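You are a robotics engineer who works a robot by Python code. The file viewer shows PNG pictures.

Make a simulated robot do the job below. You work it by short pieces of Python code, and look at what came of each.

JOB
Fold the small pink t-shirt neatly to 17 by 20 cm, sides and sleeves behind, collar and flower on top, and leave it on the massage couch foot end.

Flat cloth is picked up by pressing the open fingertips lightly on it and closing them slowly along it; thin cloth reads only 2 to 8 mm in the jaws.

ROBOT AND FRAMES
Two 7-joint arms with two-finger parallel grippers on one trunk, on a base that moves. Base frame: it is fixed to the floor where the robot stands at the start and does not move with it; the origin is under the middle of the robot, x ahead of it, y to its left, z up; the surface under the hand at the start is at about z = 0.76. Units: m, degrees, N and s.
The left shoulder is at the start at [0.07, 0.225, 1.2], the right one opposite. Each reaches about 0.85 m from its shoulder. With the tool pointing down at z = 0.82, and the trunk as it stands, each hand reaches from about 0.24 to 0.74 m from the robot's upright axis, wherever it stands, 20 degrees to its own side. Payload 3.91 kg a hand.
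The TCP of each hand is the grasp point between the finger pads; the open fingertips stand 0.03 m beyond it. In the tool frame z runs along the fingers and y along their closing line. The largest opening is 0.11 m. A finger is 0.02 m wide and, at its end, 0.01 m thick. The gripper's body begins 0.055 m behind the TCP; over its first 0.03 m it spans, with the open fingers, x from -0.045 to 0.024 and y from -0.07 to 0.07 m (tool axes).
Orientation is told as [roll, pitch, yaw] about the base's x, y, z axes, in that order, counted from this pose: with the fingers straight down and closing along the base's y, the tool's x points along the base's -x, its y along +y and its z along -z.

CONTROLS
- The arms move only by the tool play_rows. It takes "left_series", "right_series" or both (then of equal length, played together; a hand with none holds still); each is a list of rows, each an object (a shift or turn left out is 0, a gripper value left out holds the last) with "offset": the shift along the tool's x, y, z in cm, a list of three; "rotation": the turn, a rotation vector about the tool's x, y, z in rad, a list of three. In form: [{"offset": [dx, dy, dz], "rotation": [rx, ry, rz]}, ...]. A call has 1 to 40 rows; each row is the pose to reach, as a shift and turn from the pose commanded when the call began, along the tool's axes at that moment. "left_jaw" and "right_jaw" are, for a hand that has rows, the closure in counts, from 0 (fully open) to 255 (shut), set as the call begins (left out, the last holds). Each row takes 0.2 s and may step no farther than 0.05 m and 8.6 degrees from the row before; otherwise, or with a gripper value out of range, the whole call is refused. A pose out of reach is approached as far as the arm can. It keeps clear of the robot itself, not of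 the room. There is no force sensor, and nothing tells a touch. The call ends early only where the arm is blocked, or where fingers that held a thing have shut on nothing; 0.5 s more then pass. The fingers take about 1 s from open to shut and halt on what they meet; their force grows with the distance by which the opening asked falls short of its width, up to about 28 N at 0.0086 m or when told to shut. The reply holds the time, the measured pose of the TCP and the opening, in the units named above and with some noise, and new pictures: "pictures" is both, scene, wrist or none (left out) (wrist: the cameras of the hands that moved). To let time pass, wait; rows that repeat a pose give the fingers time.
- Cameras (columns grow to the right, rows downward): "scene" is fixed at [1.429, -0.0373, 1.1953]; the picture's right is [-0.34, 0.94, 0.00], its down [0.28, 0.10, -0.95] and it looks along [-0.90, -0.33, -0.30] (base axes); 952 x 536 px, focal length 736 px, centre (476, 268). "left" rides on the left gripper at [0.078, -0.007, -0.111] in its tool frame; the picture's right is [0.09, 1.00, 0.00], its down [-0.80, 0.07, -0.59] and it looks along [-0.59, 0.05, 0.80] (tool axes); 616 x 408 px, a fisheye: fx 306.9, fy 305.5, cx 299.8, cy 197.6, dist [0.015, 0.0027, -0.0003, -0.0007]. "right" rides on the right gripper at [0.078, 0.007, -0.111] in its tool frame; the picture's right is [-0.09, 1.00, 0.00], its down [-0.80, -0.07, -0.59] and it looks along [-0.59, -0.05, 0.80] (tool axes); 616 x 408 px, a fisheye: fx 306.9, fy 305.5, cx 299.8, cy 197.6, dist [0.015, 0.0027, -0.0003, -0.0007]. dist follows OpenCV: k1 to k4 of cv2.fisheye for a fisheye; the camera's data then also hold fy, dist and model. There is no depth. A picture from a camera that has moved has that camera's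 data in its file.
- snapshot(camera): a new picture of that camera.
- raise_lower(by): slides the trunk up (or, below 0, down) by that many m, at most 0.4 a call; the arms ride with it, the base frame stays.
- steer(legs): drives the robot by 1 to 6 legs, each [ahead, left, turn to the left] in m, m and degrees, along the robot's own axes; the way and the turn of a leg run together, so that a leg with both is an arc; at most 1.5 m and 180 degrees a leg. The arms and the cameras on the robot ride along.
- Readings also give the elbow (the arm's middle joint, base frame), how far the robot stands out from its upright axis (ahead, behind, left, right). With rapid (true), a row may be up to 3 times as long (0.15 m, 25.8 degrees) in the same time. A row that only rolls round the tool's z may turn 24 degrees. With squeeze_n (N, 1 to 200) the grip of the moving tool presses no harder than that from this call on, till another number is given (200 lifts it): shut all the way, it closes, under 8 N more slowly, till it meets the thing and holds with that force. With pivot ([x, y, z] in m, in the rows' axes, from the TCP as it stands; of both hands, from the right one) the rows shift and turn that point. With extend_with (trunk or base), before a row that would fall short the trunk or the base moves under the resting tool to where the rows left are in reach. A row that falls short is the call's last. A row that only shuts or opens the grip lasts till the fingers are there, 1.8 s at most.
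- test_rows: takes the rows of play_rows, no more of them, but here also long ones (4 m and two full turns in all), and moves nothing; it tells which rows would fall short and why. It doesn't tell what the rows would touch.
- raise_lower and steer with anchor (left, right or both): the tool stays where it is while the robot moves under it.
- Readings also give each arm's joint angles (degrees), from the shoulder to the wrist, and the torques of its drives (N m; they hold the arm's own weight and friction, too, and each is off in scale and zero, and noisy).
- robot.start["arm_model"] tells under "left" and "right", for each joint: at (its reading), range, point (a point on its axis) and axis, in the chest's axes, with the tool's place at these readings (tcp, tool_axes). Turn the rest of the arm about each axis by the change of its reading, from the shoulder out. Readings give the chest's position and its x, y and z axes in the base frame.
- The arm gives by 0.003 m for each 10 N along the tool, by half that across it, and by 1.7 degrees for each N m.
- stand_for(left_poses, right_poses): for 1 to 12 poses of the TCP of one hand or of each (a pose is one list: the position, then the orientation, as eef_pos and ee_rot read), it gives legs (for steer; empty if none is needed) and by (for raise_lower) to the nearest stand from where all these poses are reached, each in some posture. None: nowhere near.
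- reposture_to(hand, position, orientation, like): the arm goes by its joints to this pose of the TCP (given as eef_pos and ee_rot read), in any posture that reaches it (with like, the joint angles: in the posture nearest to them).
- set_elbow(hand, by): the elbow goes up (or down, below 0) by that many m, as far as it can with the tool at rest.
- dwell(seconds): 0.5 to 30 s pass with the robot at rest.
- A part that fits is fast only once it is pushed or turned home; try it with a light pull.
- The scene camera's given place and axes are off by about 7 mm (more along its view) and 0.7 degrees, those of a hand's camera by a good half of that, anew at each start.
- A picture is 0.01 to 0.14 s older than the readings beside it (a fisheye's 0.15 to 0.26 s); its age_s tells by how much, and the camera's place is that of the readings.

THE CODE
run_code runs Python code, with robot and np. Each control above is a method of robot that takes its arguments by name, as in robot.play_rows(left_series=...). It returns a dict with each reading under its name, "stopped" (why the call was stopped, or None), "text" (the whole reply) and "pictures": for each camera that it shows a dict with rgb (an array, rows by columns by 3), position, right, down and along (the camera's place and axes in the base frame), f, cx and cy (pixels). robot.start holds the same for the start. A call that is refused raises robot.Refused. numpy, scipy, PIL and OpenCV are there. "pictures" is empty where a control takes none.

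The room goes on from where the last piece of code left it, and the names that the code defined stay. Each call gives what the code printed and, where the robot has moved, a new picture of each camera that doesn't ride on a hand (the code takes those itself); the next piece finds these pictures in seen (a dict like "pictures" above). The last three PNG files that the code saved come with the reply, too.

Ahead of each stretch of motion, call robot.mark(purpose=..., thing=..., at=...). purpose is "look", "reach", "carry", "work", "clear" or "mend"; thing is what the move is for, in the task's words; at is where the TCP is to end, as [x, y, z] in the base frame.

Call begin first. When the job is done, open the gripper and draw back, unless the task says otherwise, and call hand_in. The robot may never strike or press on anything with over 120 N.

Request:
begin()

```text
The code runs in /workdir/runs/start0.
time_s: 0.0
left_eef_pos: [0.4823, -0.0569, 1.0785]
left_ee_rot: [0.2, 0.0, 0.0]
left_gripper_width: 0.1102
left_joint angles: [146.3, -11.0, -138.6, 87.8, -26.9, 56.5, -162.4]
left_joint torques: [14.93, 7.45, 1.65, -7.2, -0.1, 0.11, -0.11]
left_elbow: [0.244, 0.155, 1.435]
right_eef_pos: [0.3679, -0.4024, 1.0567]
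right_ee_rot: [0.1, 0.1, -0.1]
right_gripper_width: 0.1102
right_joint angles: [2.6, 127.0, -1.2, 120.2, -70.8, 32.2, 124.7]
right_joint torques: [7.64, 10.62, 6.12, -4.42, -0.03, 0.01, 0.02]
right_elbow: [0.082, -0.465, 1.381]
trunk travel left (down, up): [-0.695, 0.245]
robot x, y, heading: [0.0002, 0.0005, -0.0]
stands out: [0.53, 0.26, 0.29, 0.55]
chest position: [0.004, -0.0026, 1.1997]
chest axes: [[1.0, 0.0, -0.0033], [0.0, 1.0, 0.0022], [0.0033, -0.0022, 1.0]]
at 0 s; pictures: scene
```

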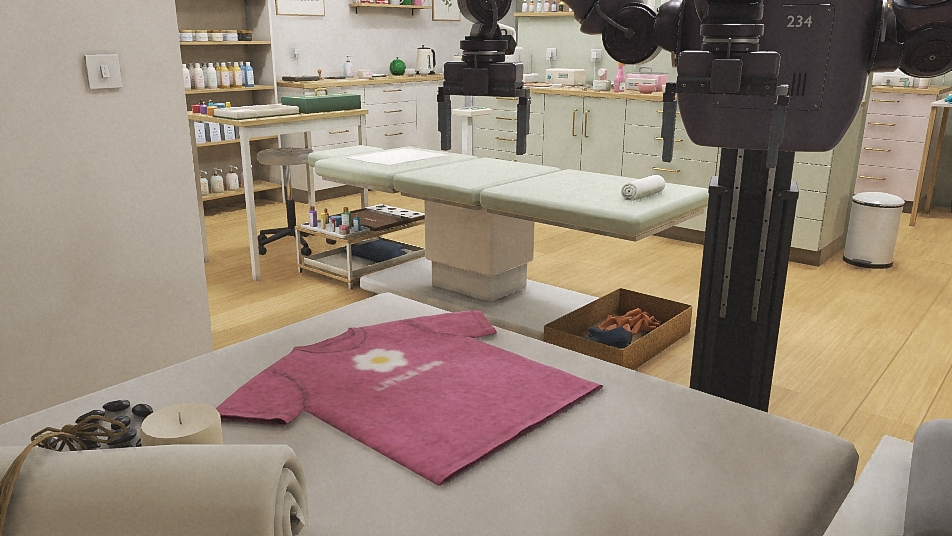

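```python
import json
from PIL import Image
print({k:(v if k not in('pictures',) else list(v.keys())) for k,v in robot.start.items()})
P={}
for c in ['scene','left','right']:
    r=robot.snapshot(camera=c)
    p=r['pictures'][c]; P[c]=p
    print(c,{k:v for k,v in p.items() if k!='rgb'})
    Image.fromarray(p['rgb']).resize((p['rgb'].shape[1]*2,p['rgb'].shape[0]*2),Image.LANCZOS).save(f'{c}0.png')
```

```text
{'stopped': None, 'text': 'time_s: 0.0\nleft_eef_pos: [0.4823, -0.0569, 1.0785]\nleft_ee_rot: [0.2, 0.0, 0.0]\nleft_gripper_width: 0.1102\nleft_joint angles: [146.3, -11.0, -138.6, 87.8, -26.9, 56.5, -162.4]\nleft_joint torques: [14.93, 7.45, 1.65, -7.2, -0.1, 0.11, -0.11]\nleft_elbow: [0.244, 0.155, 1.435]\nright_eef_pos: [0.3679, -0.4024, 1.0567]\nright_ee_rot: [0.1, 0.1, -0.1]\nright_gripper_width: 0.1102\nright_joint angles: [2.6, 127.0, -1.2, 120.2, -70.8, 32.2, 124.7]\nright_joint torques: [7.64, 10.62, 6.12, -4.42, -0.03, 0.01, 0.02]\nright_elbow: [0.082, -0.465, 1.381]\ntrunk travel left (down, up): [-0.695, 0.245]\nrobot x, y, heading: [0.0002, 0.0005, -0.0]\nstands out: [0.53, 0.26, 0.29, 0.55]\nchest position: [0.004, -0.0026, 1.1997]\nchest axes: [[1.0, 0.0, -0.0033], [0.0, 1.0, 0.0022], [0.0033, -0.0022, 1.0]]', 'time_s': 0.0, 'left_eef_pos': [0.4823, -0.0569, 1.0785], 'left_ee_rot': [0.2, 0.0, 0.0], 'left_gripper_width': 0.1102, 'left_joint angles': [146.3, -11.0, -138.6, 87.8, -26.9, 56.5, -162.4], 'left_joint torques': [14.93, 7.45, 1.65, -7.2, -0.1, 0.11, -0.11], 'left_elbow': [0.244, 0.155, 1.435], 'right_eef_pos': [0.3679, -0.4024, 1.0567], 'right_ee_rot': [0.1, 0.1, -0.1], 'right_gripper_width': 0.1102, 'right_joint angles': [2.6, 127.0, -1.2, 120.2, -70.8, 32.2, 124.7], 'right_joint torques': [7.64, 10.62, 6.12, -4.42, -0.03, 0.01, 0.02], 'right_elbow':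 [0.082, -0.465, 1.381], 'trunk travel left (down, up)': [-0.695, 0.245], 'robot x, y, heading': [0.0002, 0.0005, -0.0], 'stands out': [0.53, 0.26, 0.29, 0.55], 'chest position': [0.004, -0.0026, 1.1997], 'chest axes': [[1.0, 0.0, -0.0033], [0.0, 1.0, 0.0022], [0.0033, -0.0022, 1.0]], 'pictures': ['scene', 'right', 'left'], 'arm_model': {'left': {'at': [146.33, -11.05, -138.59, 87.85, -26.93, 56.53, -162.41], 'range': [[-66.0, 170.0], [-23.0, 147.0], [-147.0, 147.0], [2.0, 144.0], [-84.0, 84.0], [-115.0, 115.0], [-172.0, 172.0]], 'point': [[0.0661, 0.1576, 0.0001], [0.0661, 0.2276, -0.0001], [0.1148, 0.2105, 0.0736], [0.2396, 0.1577, 0.2353], [0.414, -0.0329, 0.1133], [0.474, -0.0519, 0.0723], [0.4743, -0.0519, 0.0173]], 'axis': [[0.0, -1.0, 0.0022], [-0.834, 0.0012, 0.5517], [-0.5415, 0.1898, -0.819], [0.631, 0.7355, -0.2467], [-0.5202, 0.1652, -0.8379], [0.3019, 0.9533, 0.0005], [-0.0066, 0.0015, 1.0]], 'slides': [False, False, False, False, False, False, False], 'tcp': [0.4752, -0.0522, -0.1177], 'tool_axes': [[-1.0, -0.0003, -0.0066], [-0.0003, 1.0, -0.0015], [0.0066, -0.0015, -1.0]]}, 'right': {'at': [2.58, 127.01, -1.15, 120.25, -70.76, 32.23, 124.74], 'range': [[-66.0, 170.0], [-23.0, 147.0], [-147.0, 147.0], [2.0, 144.0], [-84.0, 84.0], [-115.0, 115.0], [-172.0, 172.0]], 'point': [[0.0661, -0.1524, 0.0007], [0.066, -0.2224, 0.0009], [0.0634, -0.2941, 0.0552], [0.0773, -0.4618, 0.1824], [0.3371, -0.3642, 0.1145], [0.3601, -0.3973, 0.0513], [0.3604, -0.3974, -0.0037]], 'axis': [[0.0, -1.0, 0.0022], [-0.9988, -0.0001, -0.0482], [-0.029, -0.7972, 0.603], [-0.0184, 0.6036, 0.7971], [0.4784, -0.6947, 0.5371], [0.8228, 0.5683, 0.0022], [0.0044, -0.0025, -1.0]], 'slides': [False, False, False, False, False, False, False], 'tcp': [0.361, -0.3978, -0.1387], 'tool_axes': [[-1.0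, 0.002, -0.0044], [0.002, 1.0, -0.0025], [0.0044, -0.0025, -1.0]]}}}
scene {'position': array([ 1.429 , -0.0373,  1.1953]), 'right': array([-0.3416,  0.9398,  0.    ]), 'down': array([ 0.2848,  0.1035, -0.953 ]), 'along': array([-0.8957, -0.3255, -0.303 ]), 'f': 736.3, 'cx': 476.0, 'cy': 268.0, 'age_s': 0.068}
left {'position': array([ 0.4041, -0.0639,  1.1896]), 'right': array([-0.089 ,  0.996 ,  0.0034]), 'down': array([0.8019, 0.0696, 0.5934]), 'along': array([ 0.5908,  0.0555, -0.8049]), 'f': 306.9, 'cx': 299.8, 'cy': 197.6, 'fy': 305.5, 'dist': array([ 0.015 ,  0.0027, -0.0003, -0.0007]), 'model': 'fisheye', 'age_s': 0.19}
right {'position': array([ 0.2902, -0.3951,  1.1678]), 'right': array([0.0892, 0.996 , 0.0019]), 'down': array([ 0.8031, -0.0731,  0.5912]), 'along': array([ 0.5891, -0.0512, -0.8065]), 'f': 306.9, 'cx': 299.8, 'cy': 197.6, 'fy': 305.5, 'dist': array([ 0.015 ,  0.0027, -0.0003, -0.0007]), 'model': 'fisheye', 'age_s': 0.159}
at 0 s; pictures: scene0.png, left0.png, right0.png
```

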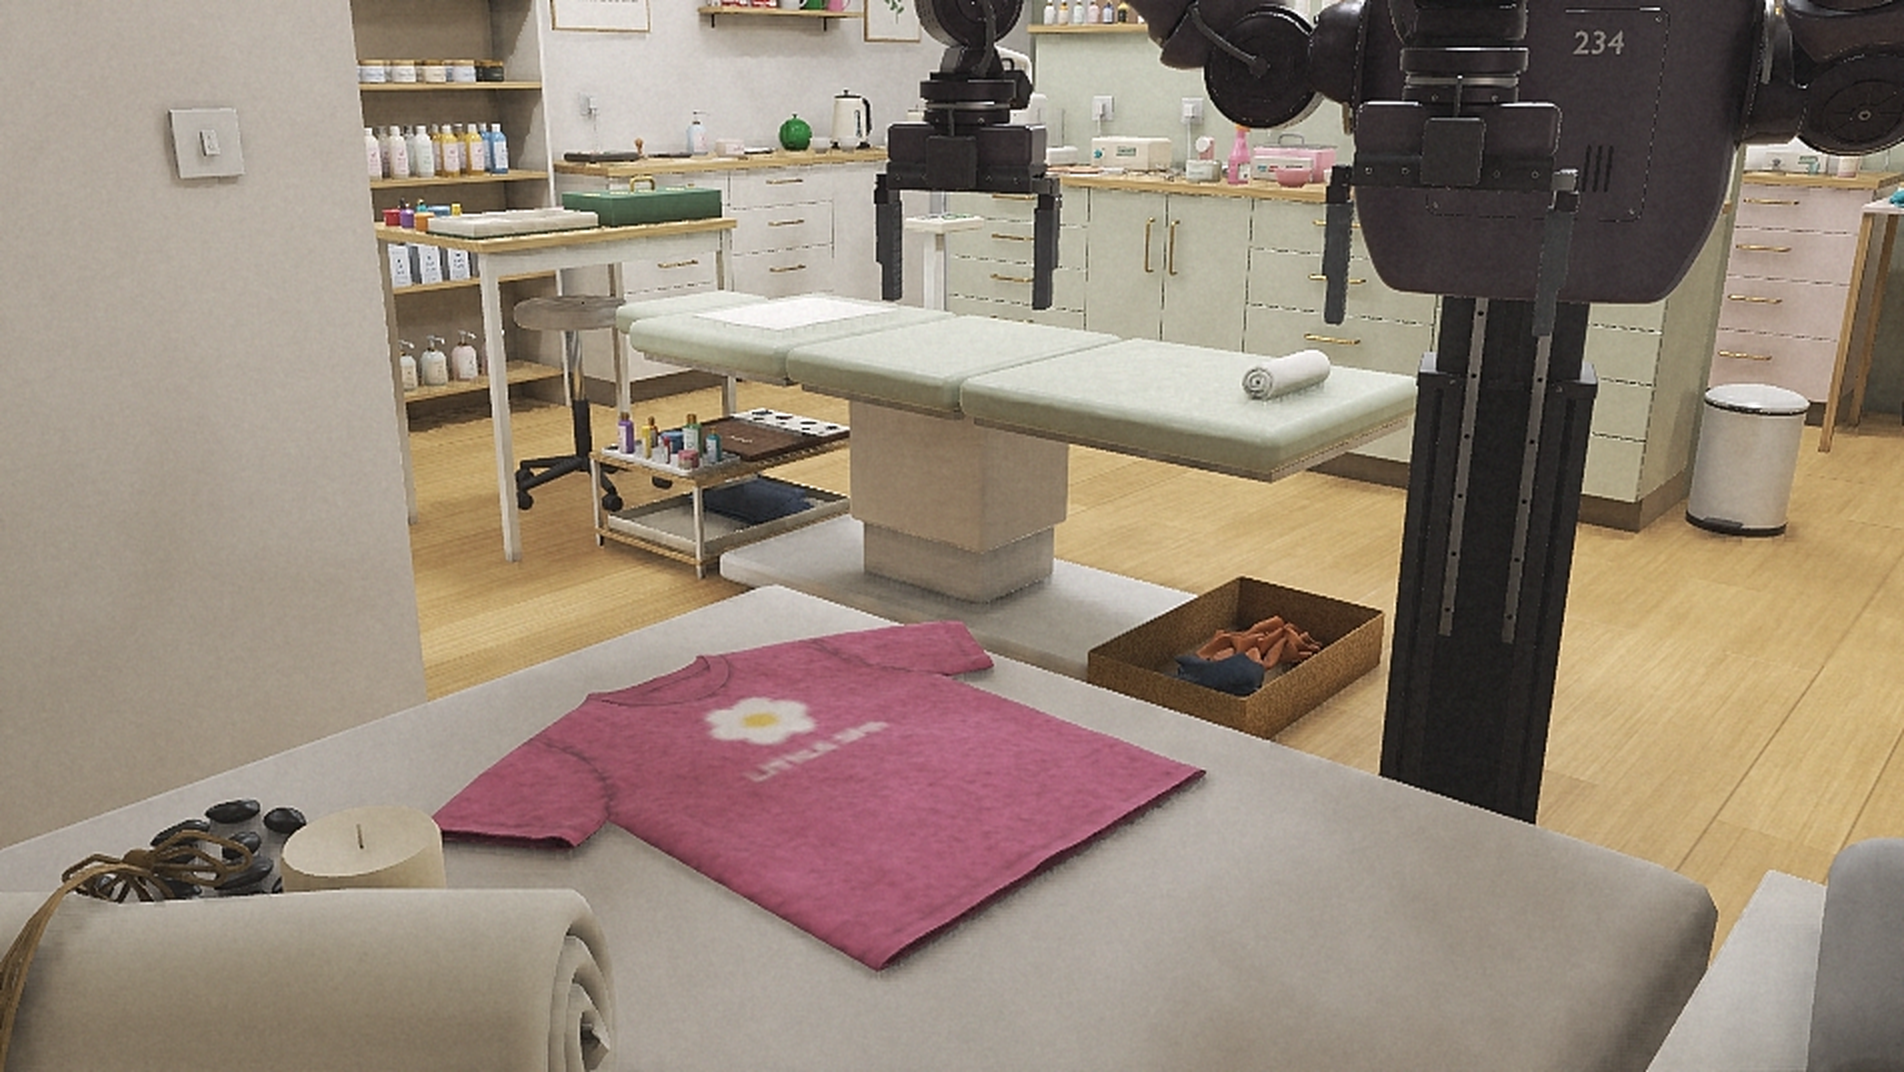

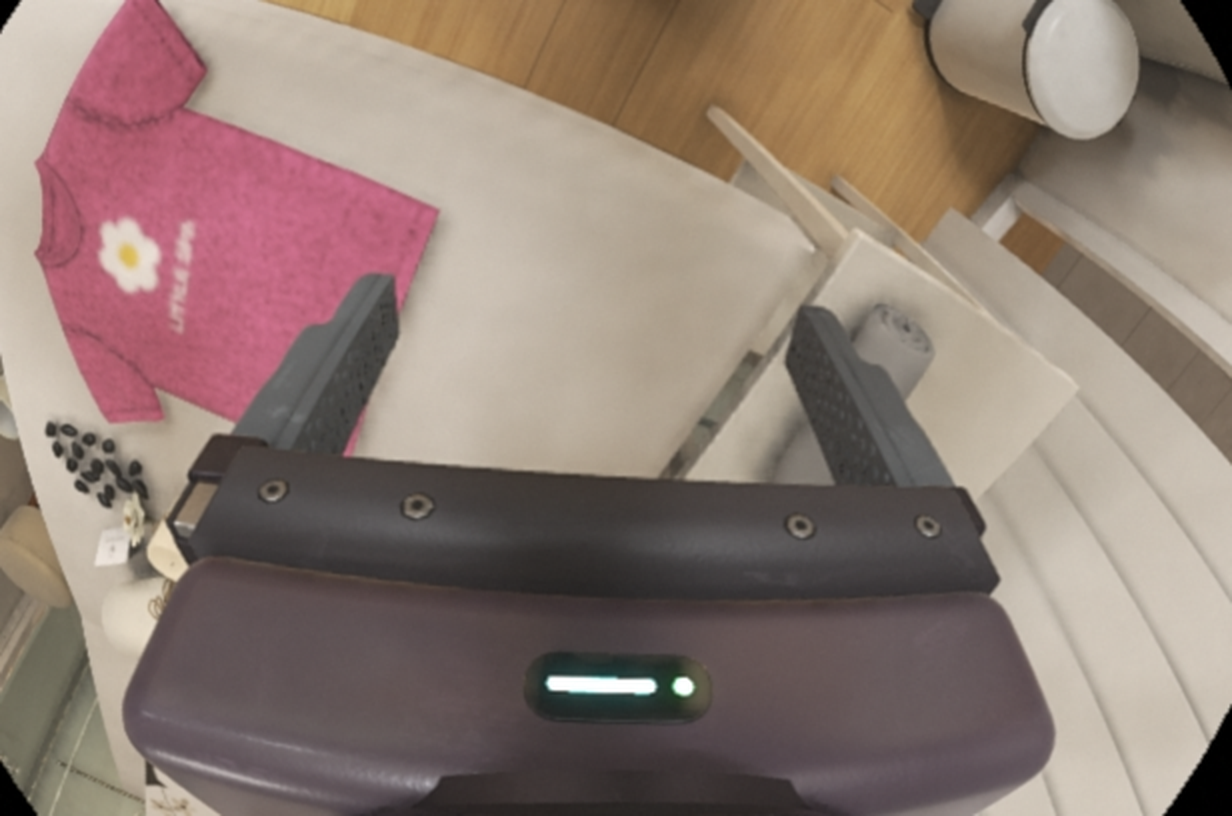

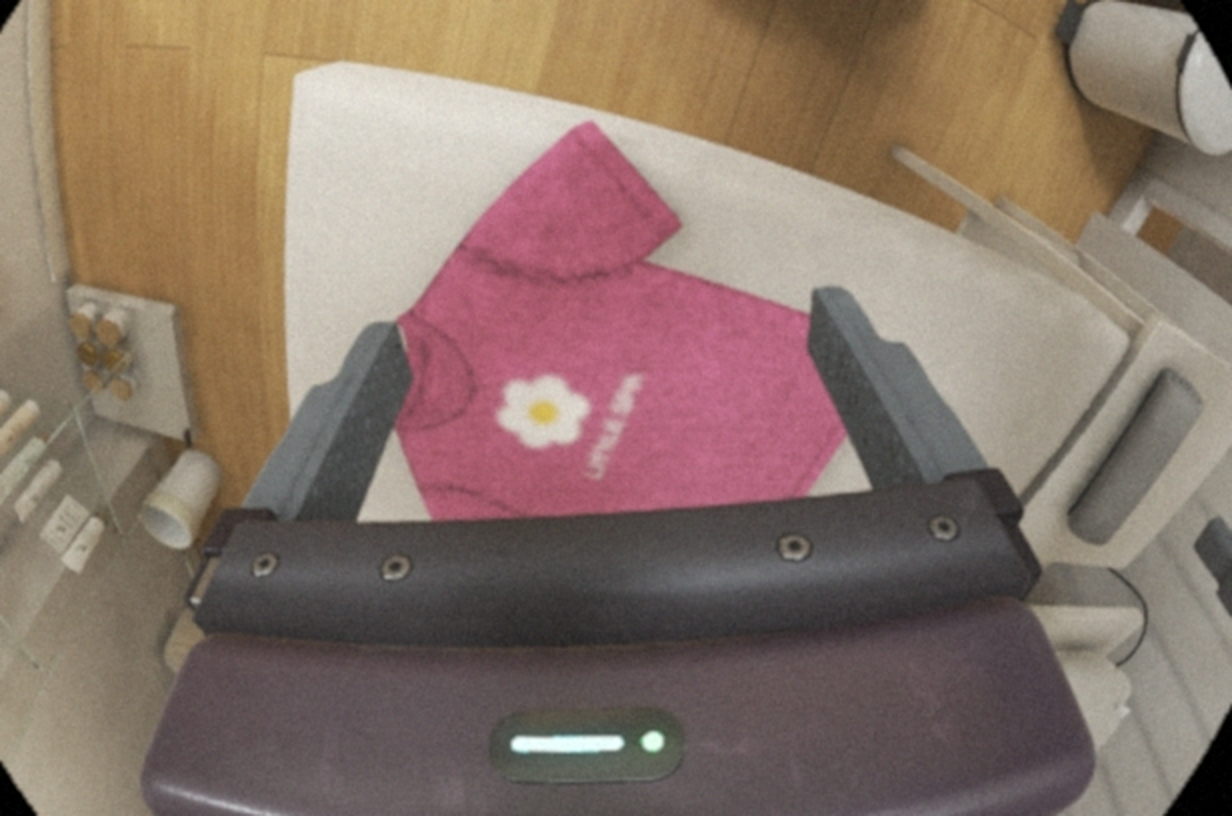

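```python
import cv2
from PIL import ImageDraw
def ray(p,u,v):
    x=(u-p['cx'])/p['f']; y=(v-p['cy'])/p.get('fy',p['f'])
    if p.get('model')=='fisheye':
        td=np.hypot(x,y); k=p['dist']; t=td
        for _ in range(20):
            t=td/(1+k[0]*t**2+k[1]*t**4+k[2]*t**6+k[3]*t**8)
        s=np.sin(t)/max(td,1e-9); d=np.array([x*s,y*s,np.cos(t)])
    else: d=np.array([x,y,1.])
    w=d[0]*np.array(p['right'])+d[1]*np.array(p['down'])+d[2]*np.array(p['along'])
    return w/np.linalg.norm(w)
def proj(p,X):
    X=np.asarray(X,float)-p['position']
    a=X@p['right']; b=X@p['down']; c=X@p['along']
    if p.get('model')=='fisheye':
        r=np.hypot(a,b); t=np.arctan2(r,c); k=p['dist']
        td=t*(1+k[0]*t**2+k[1]*t**4+k[2]*t**6+k[3]*t**8)
        s=td/np.maximum(r,1e-9); return p['cx']+p['f']*a*s, p['cy']+p['fy']*b*s
    return p['cx']+p['f']*a/c, p['cy']+p['f']*b/c
def onz(p,u,v,z):
    d=ray(p,u,v); return p['position']+d*(z-p['position'][2])/d[2]
def tri(obs):
    A=np.zeros((3,3)); b=np.zeros(3)
    for p,u,v in obs:
        d=ray(p,u,v); M=np.eye(3)-np.outer(d,d); A+=M; b+=M@p['position']
    X=np.linalg.solve(A,b)
    return X,[np.round(np.array(proj(p,X))-[u,v],1) for p,u,v in obs]
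def ortho(p,z,xr=(0.15,1.0),yr=(-0.8,0.25),res=0.001,grid=0.05):
    # picture: up = +x, left = +y
    xs=np.arange(xr[1],xr[0],-res); ys=np.arange(yr[1],yr[0],-res)
    Y,X=np.meshgrid(ys,xs); W=np.stack([X,Y,np.full_like(X,z)],-1)
    u,v=proj(p,W)
    im=cv2.remap(p['rgb'],u.astype(np.float32),v.astype(np.float32),cv2.INTER_CUBIC)
    im=Image.fromarray(im)
    if grid:
        d=ImageDraw.Draw(im,'RGBA')
        for x in np.arange(np.ceil(xr[0]/grid)*grid,xr[1],grid):
            r=(xr[1]-x)/res; d.line([(0,r),(im.width,r)],fill=(0,0,255,60)); d.text((2,r-11),f'{x:.2f}',fill=(0,0,160))
        for y in np.arange(np.ceil(yr[0]/grid)*grid,yr[1],grid):
            c=(yr[1]-y)/res; d.line([(c,0),(c,im.height)],fill=(0,0,255,60)); d.text((c+2,2),f'{y:.2f}',fill=(0,0,160))
    return im
S,L,R=P['scene'],P['left'],P['right']
h=lambda p,u,v:(p,(u-.5)/2,(v-.5)/2)
pts={'flower':[h(S,760,720),h(L,128,255),h(R,544,412)],
'hem near':[h(S,1206,771),h(L,439,210)],
'sleeve near low':[h(S,994,665),h(L,206,70),h(R,682,226)],
'sleeve near up':[h(S,961,622),h(R,591,121)],
'armpit near':[h(S,950,676),h(L,184,107),h(R,643,260)],
'collar near':[h(S,700,657),h(L,37,162),h(R,398,320)],
'collar far':[h(S,588,697),h(L,37,254)],
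'sleeve far low':[h(S,577,845),h(L,163,419)],
'armpit far':[h(S,608,820),h(L,156,389)],
}
for k,o in pts.items(): print(k,*tri(o))
for c in P: ortho(P[c],0.762).save(f'o_{c}.png')
```

```text
flower [ 0.59882439 -0.47364636  0.76382546] [array([4.6, 2.1]), array([-1. ,  1.2]), array([-2.7,  0.6])]
hem near [ 0.55952048 -0.17351401  0.75929521] [array([3.5, 1.3]), array([-3.1,  0.3])]
sleeve near low [ 0.44424695 -0.35496808  0.7630045 ] [array([4.2, 0.8]), array([-1.5,  1.2]), array([-3. ,  0.2])]
sleeve near up [ 0.36637002 -0.41124029  0.76334141] [array([2.8, 0.2]), array([-3.2,  1.4])]
armpit near [ 0.470671   -0.38227915  0.75987761] [array([3.4, 1.2]), array([-1.5,  0.5]), array([-1.9,  0.7])]
collar near [ 0.50168544 -0.57645573  0.75784437] [array([3.4, 2.5]), array([-1.4,  1.3]), array([-2. ,  0.5])]
collar far [ 0.59610122 -0.61803633  0.75707072] [array([2.1, 2.7]), array([-2.1,  0.9])]
sleeve far low [ 0.78941439 -0.49943551  0.76406345] [array([1.7, 1.8]), array([-1.1,  0.5])]
armpit far [ 0.75359491 -0.50006621  0.759999  ] [array([2.8, 3.1]), array([-2.1,  1. ])]
at 0 s; pictures: o_scene.png, o_left.png, o_right.png
```

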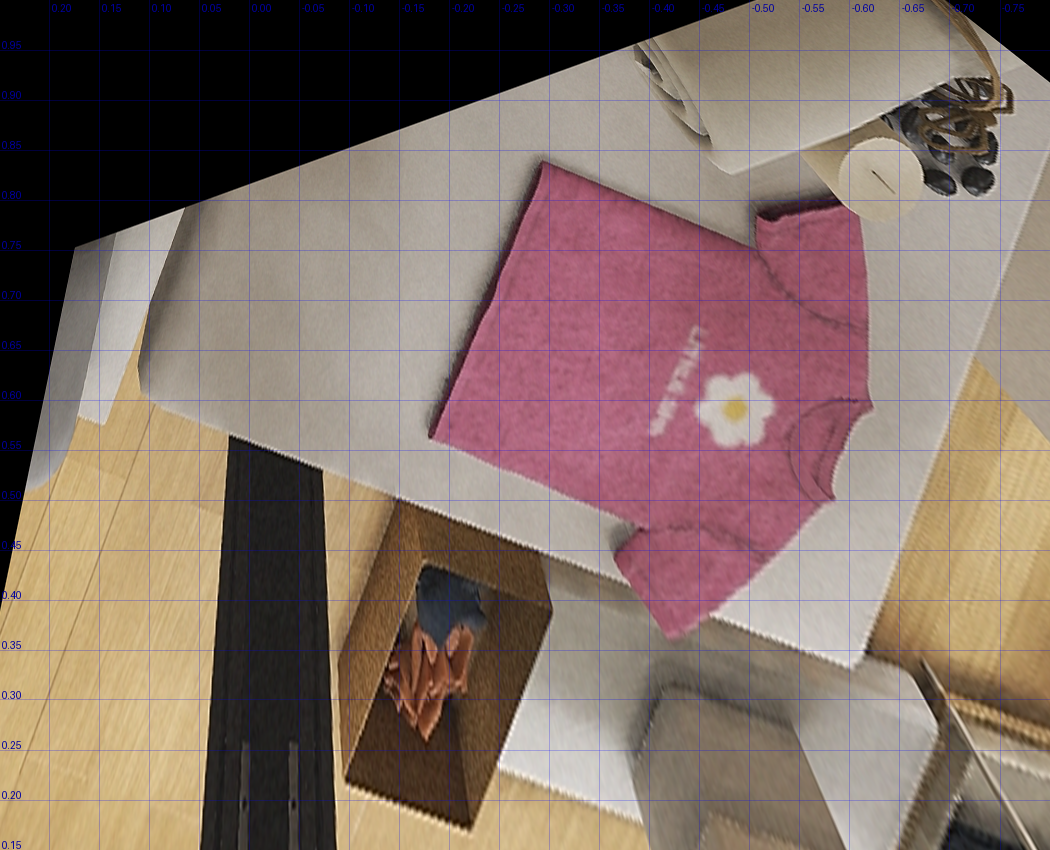

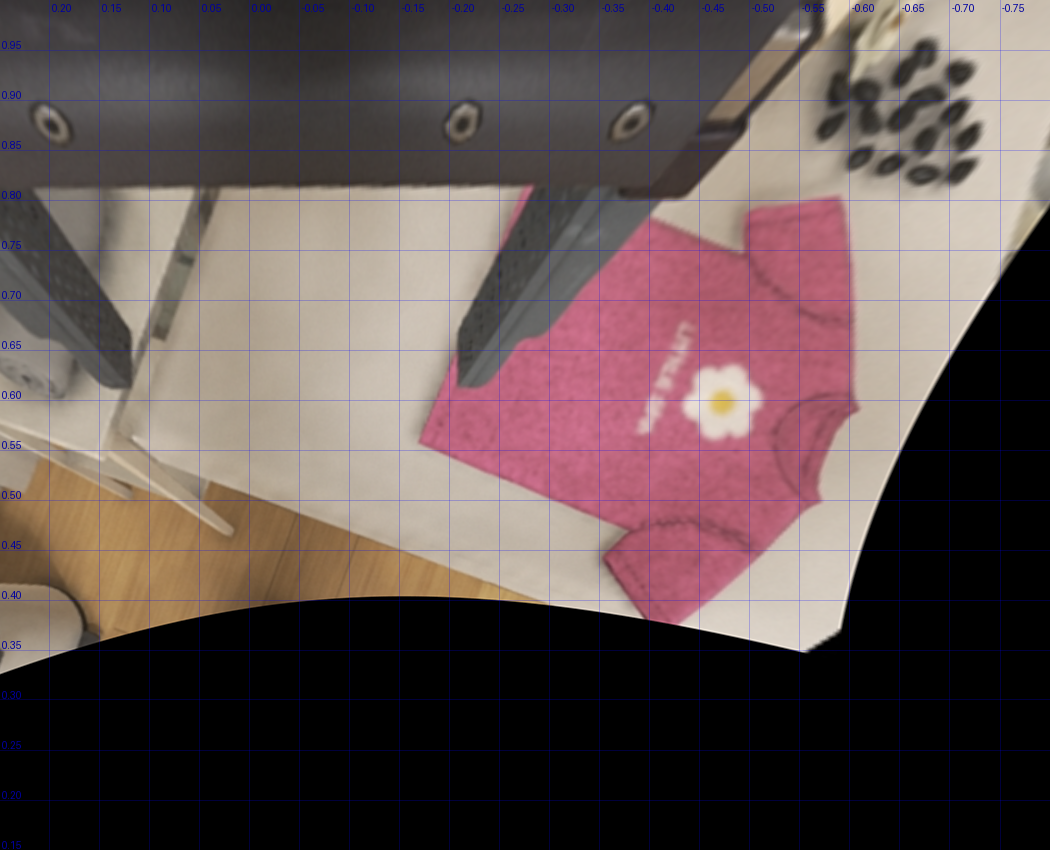

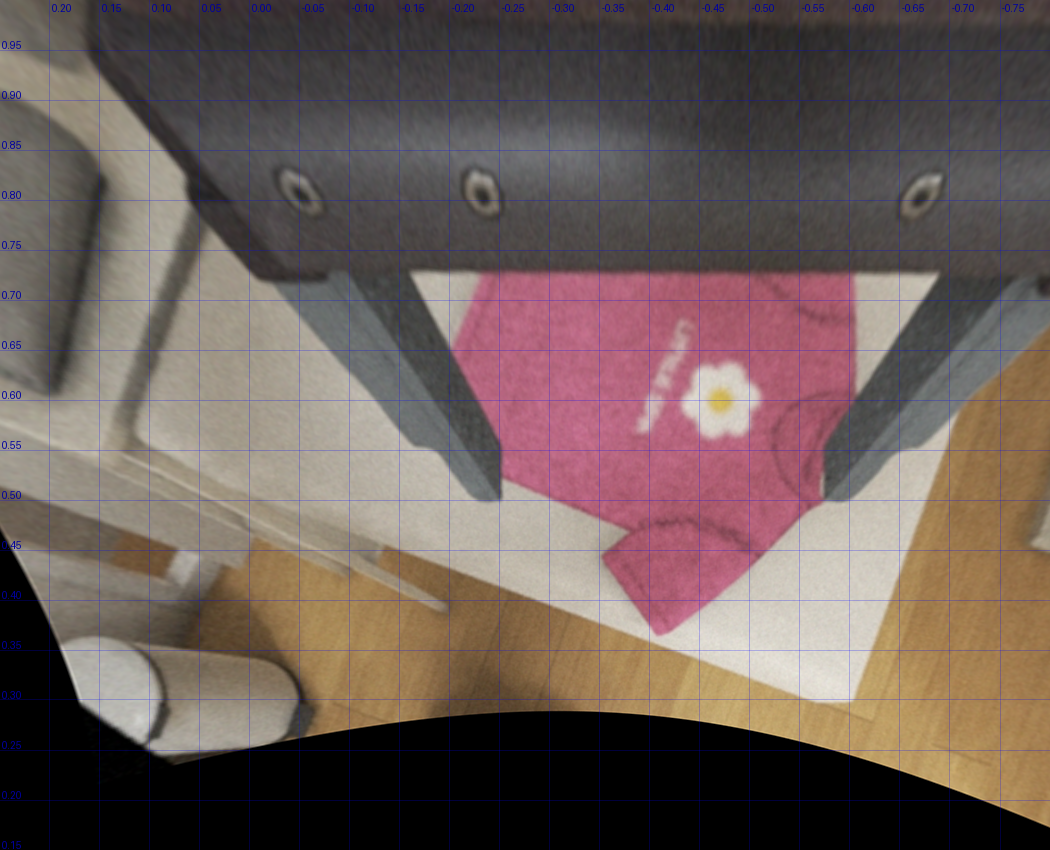

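```python
def avg(c,n=6):
    ps=[robot.snapshot(camera=c)['pictures'][c] for _ in range(n)]
    p=dict(ps[-1]); p['rgb']=np.mean([q['rgb'].astype(float) for q in ps],0).round().astype(np.uint8); return p
def crop(p,box,k,name):
    im=Image.fromarray(p['rgb']).crop(box); im.resize((im.width*k,im.height*k),Image.LANCZOS).save(name)
S=avg('scene'); L=avg('left'); R=avg('right')
S0,L0,R0=S,L,R
crop(S,(200,290,420,450),7,'a.png'); crop(S,(400,290,620,500),6,'b.png'); crop(R,(170,30,430,270),5,'c.png')
r=robot.snapshot(camera='scene'); print(r['text'])
```

```text
taken
at 0 s; pictures: a.png, b.png, c.png
```

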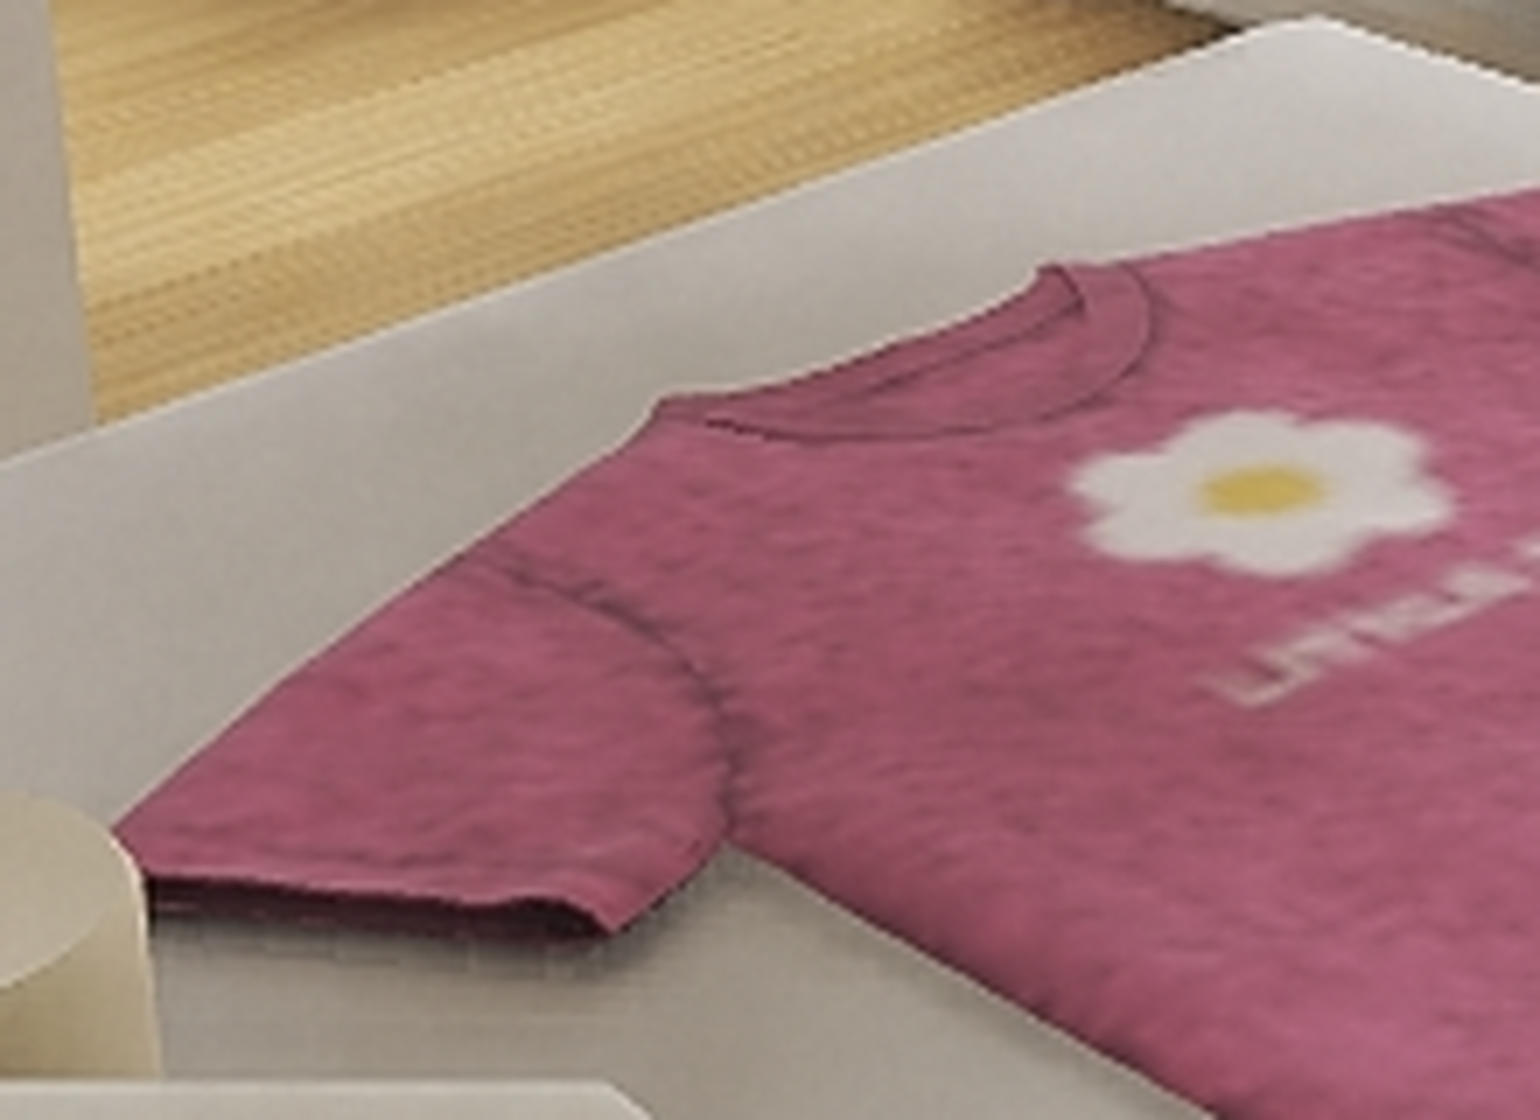

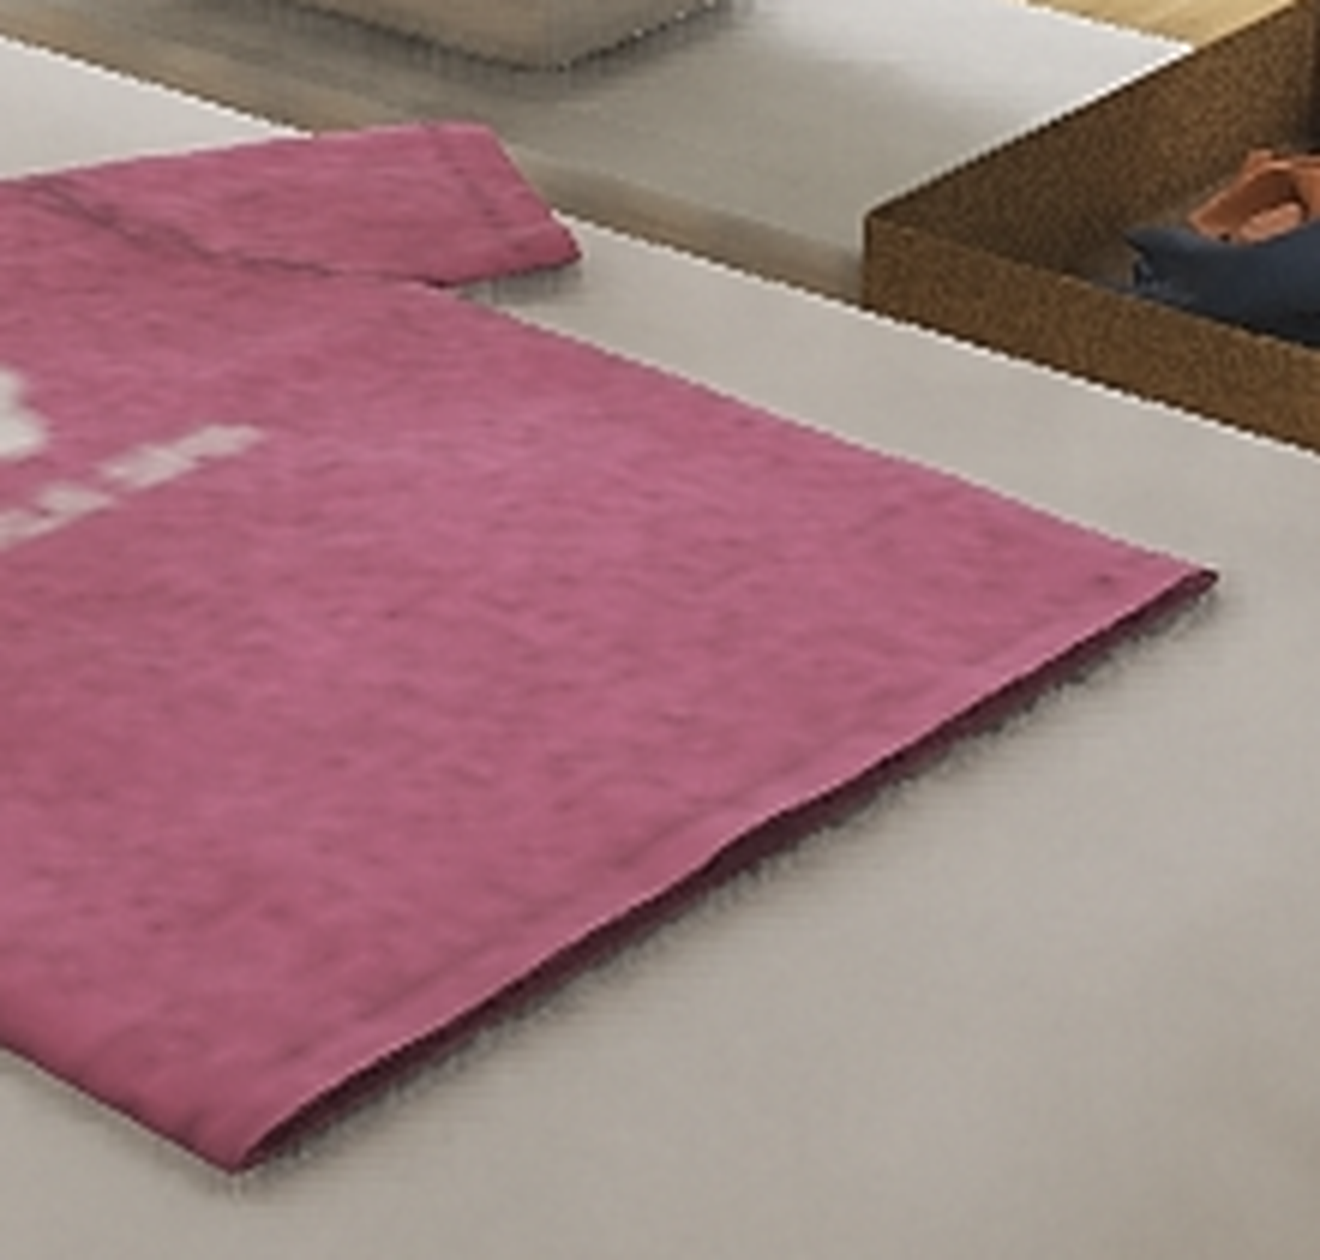

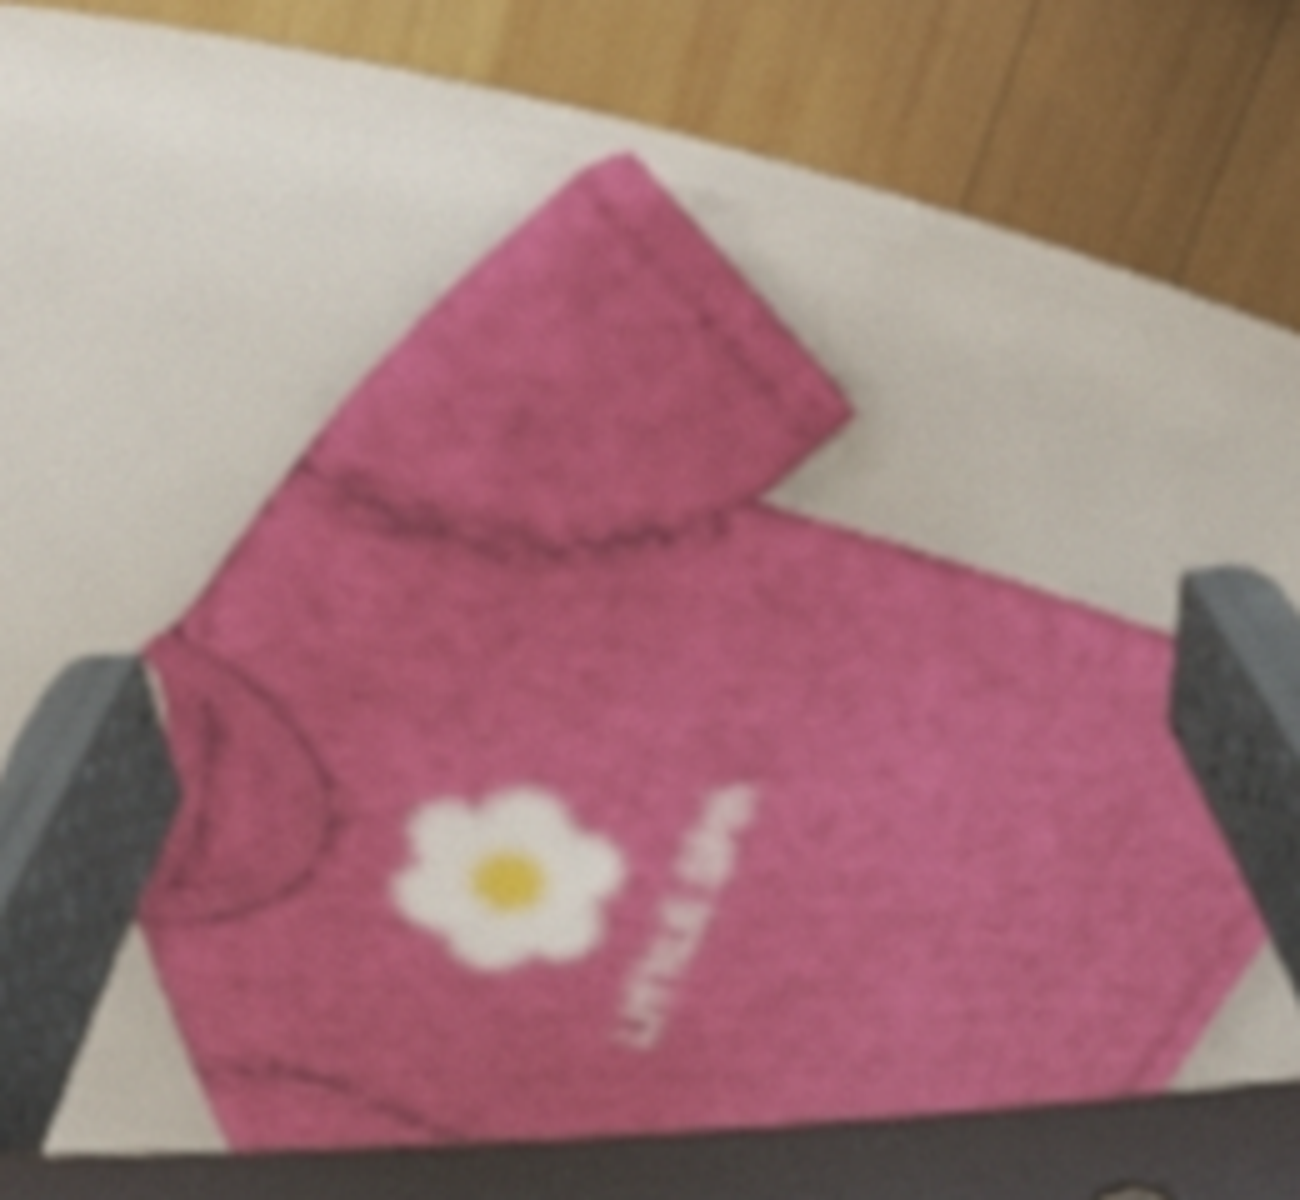

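```python
from scipy.spatial.transform import Rotation as Rot, Slerp
from scipy.optimize import least_squares
AM=robot.start['arm_model']
RREF=np.diag([-1.,1,-1])
def rpy2R(rpy): return Rot.from_euler('xyz',rpy,degrees=True).as_matrix()@RREF
def R2rpy(R): return Rot.from_matrix(R@RREF.T).as_euler('xyz',degrees=True)
def fk(side,q):
    m=AM[side]; Rr=np.eye(3); t=np.zeros(3); pts=[]
    for i in range(7):
        a=np.array(m['axis'][i]); a=a/np.linalg.norm(a); p=np.array(m['point'][i])
        pts.append(Rr@p+t)
        Ri=Rot.from_rotvec(a*np.radians(q[i]-m['at'][i])).as_matrix()
        t=Rr@(p-Ri@p)+t; Rr=Rr@Ri
    return Rr@np.array(m['tcp'])+t, Rr@np.array(m['tool_axes']).T, np.array(pts)
TH=np.radians(-20.5); U=np.array([np.cos(TH),np.sin(TH),0]); V=np.array([-np.sin(TH),np.cos(TH),0]); Z=np.array([0,0,1.])
def W(u,v,z): return u*U+v*V+z*Z
def C(p): p=np.asarray(p); return np.array([p@U,p@V,p[2]])
def orthoC(p,z,ur=(0.42,1.08),vr=(-0.55,0.35),res=0.0007,grid=0.05):
    us=np.arange(ur[1],ur[0],-res); vs=np.arange(vr[1],vr[0],-res)
    Vv,Uu=np.meshgrid(vs,us); Wp=Uu[...,None]*U+Vv[...,None]*V+z*Z
    a,b=proj(p,Wp)
    im=Image.fromarray(cv2.remap(p['rgb'],a.astype(np.float32),b.astype(np.float32),cv2.INTER_CUBIC))
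    if grid:
        d=ImageDraw.Draw(im,'RGBA')
        for x in np.arange(np.ceil(ur[0]/grid)*grid,ur[1],grid):
            r=(ur[1]-x)/res; d.line([(0,r),(im.width,r)],fill=(0,0,255,60)); d.text((2,r-11),f'{x:.2f}',fill=(0,0,160))
        for y in np.arange(np.ceil(vr[0]/grid)*grid,vr[1],grid):
            c=(vr[1]-y)/res; d.line([(c,0),(c,im.height)],fill=(0,0,255,60)); d.text((c+2,2),f'{y:.2f}',fill=(0,0,160))
    return im
a=ortho(R,0.05,xr=(0.1,1.2),yr=(-1.3,0.7),res=0.002,grid=0.1); b=ortho(L,0.05,xr=(0.1,1.2),yr=(-1.3,0.7),res=0.002,grid=0.1)
im=Image.new('RGB',(a.width,a.height*2)); im.paste(a,(0,0)); im.paste(b,(0,a.height)); im.save('a.png')
orthoC(L,0.762).save('b.png')
crop(S,(420,0,820,180),4,'c.png')
for side in ['left','right']:
    rr=robot.start
    p,Rt=np.array(rr[side+'_eef_pos']),rpy2R(rr[side+'_ee_rot'])
    for sy in(-1,1):
        for sx in(-1,1):
            X=p+Rt@np.array([0.01*sx,0.055*sy,0.03]); print(side,sy,sx,np.round(proj(S,X),1),np.round(proj(L if side=='left' else R,X),1))
```

```text
left -1 -1 [678.7 159. ] [198.4 168. ]
left -1 1 [680.3 156.6] [195.3 135.3]
left 1 -1 [774.4 163.8] [394.  182.6]
left 1 1 [774.  161.2] [403.1 151.9]
right -1 -1 [452.7 149.3] [203.8 182.5]
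right -1 1 [457.5 147.5] [194.7 151.7]
right 1 -1 [521.5 153. ] [399.7 168. ]
right 1 1 [525.4 151. ] [402.8 135.3]
at 0 s; pictures: a.png, b.png, c.png
```

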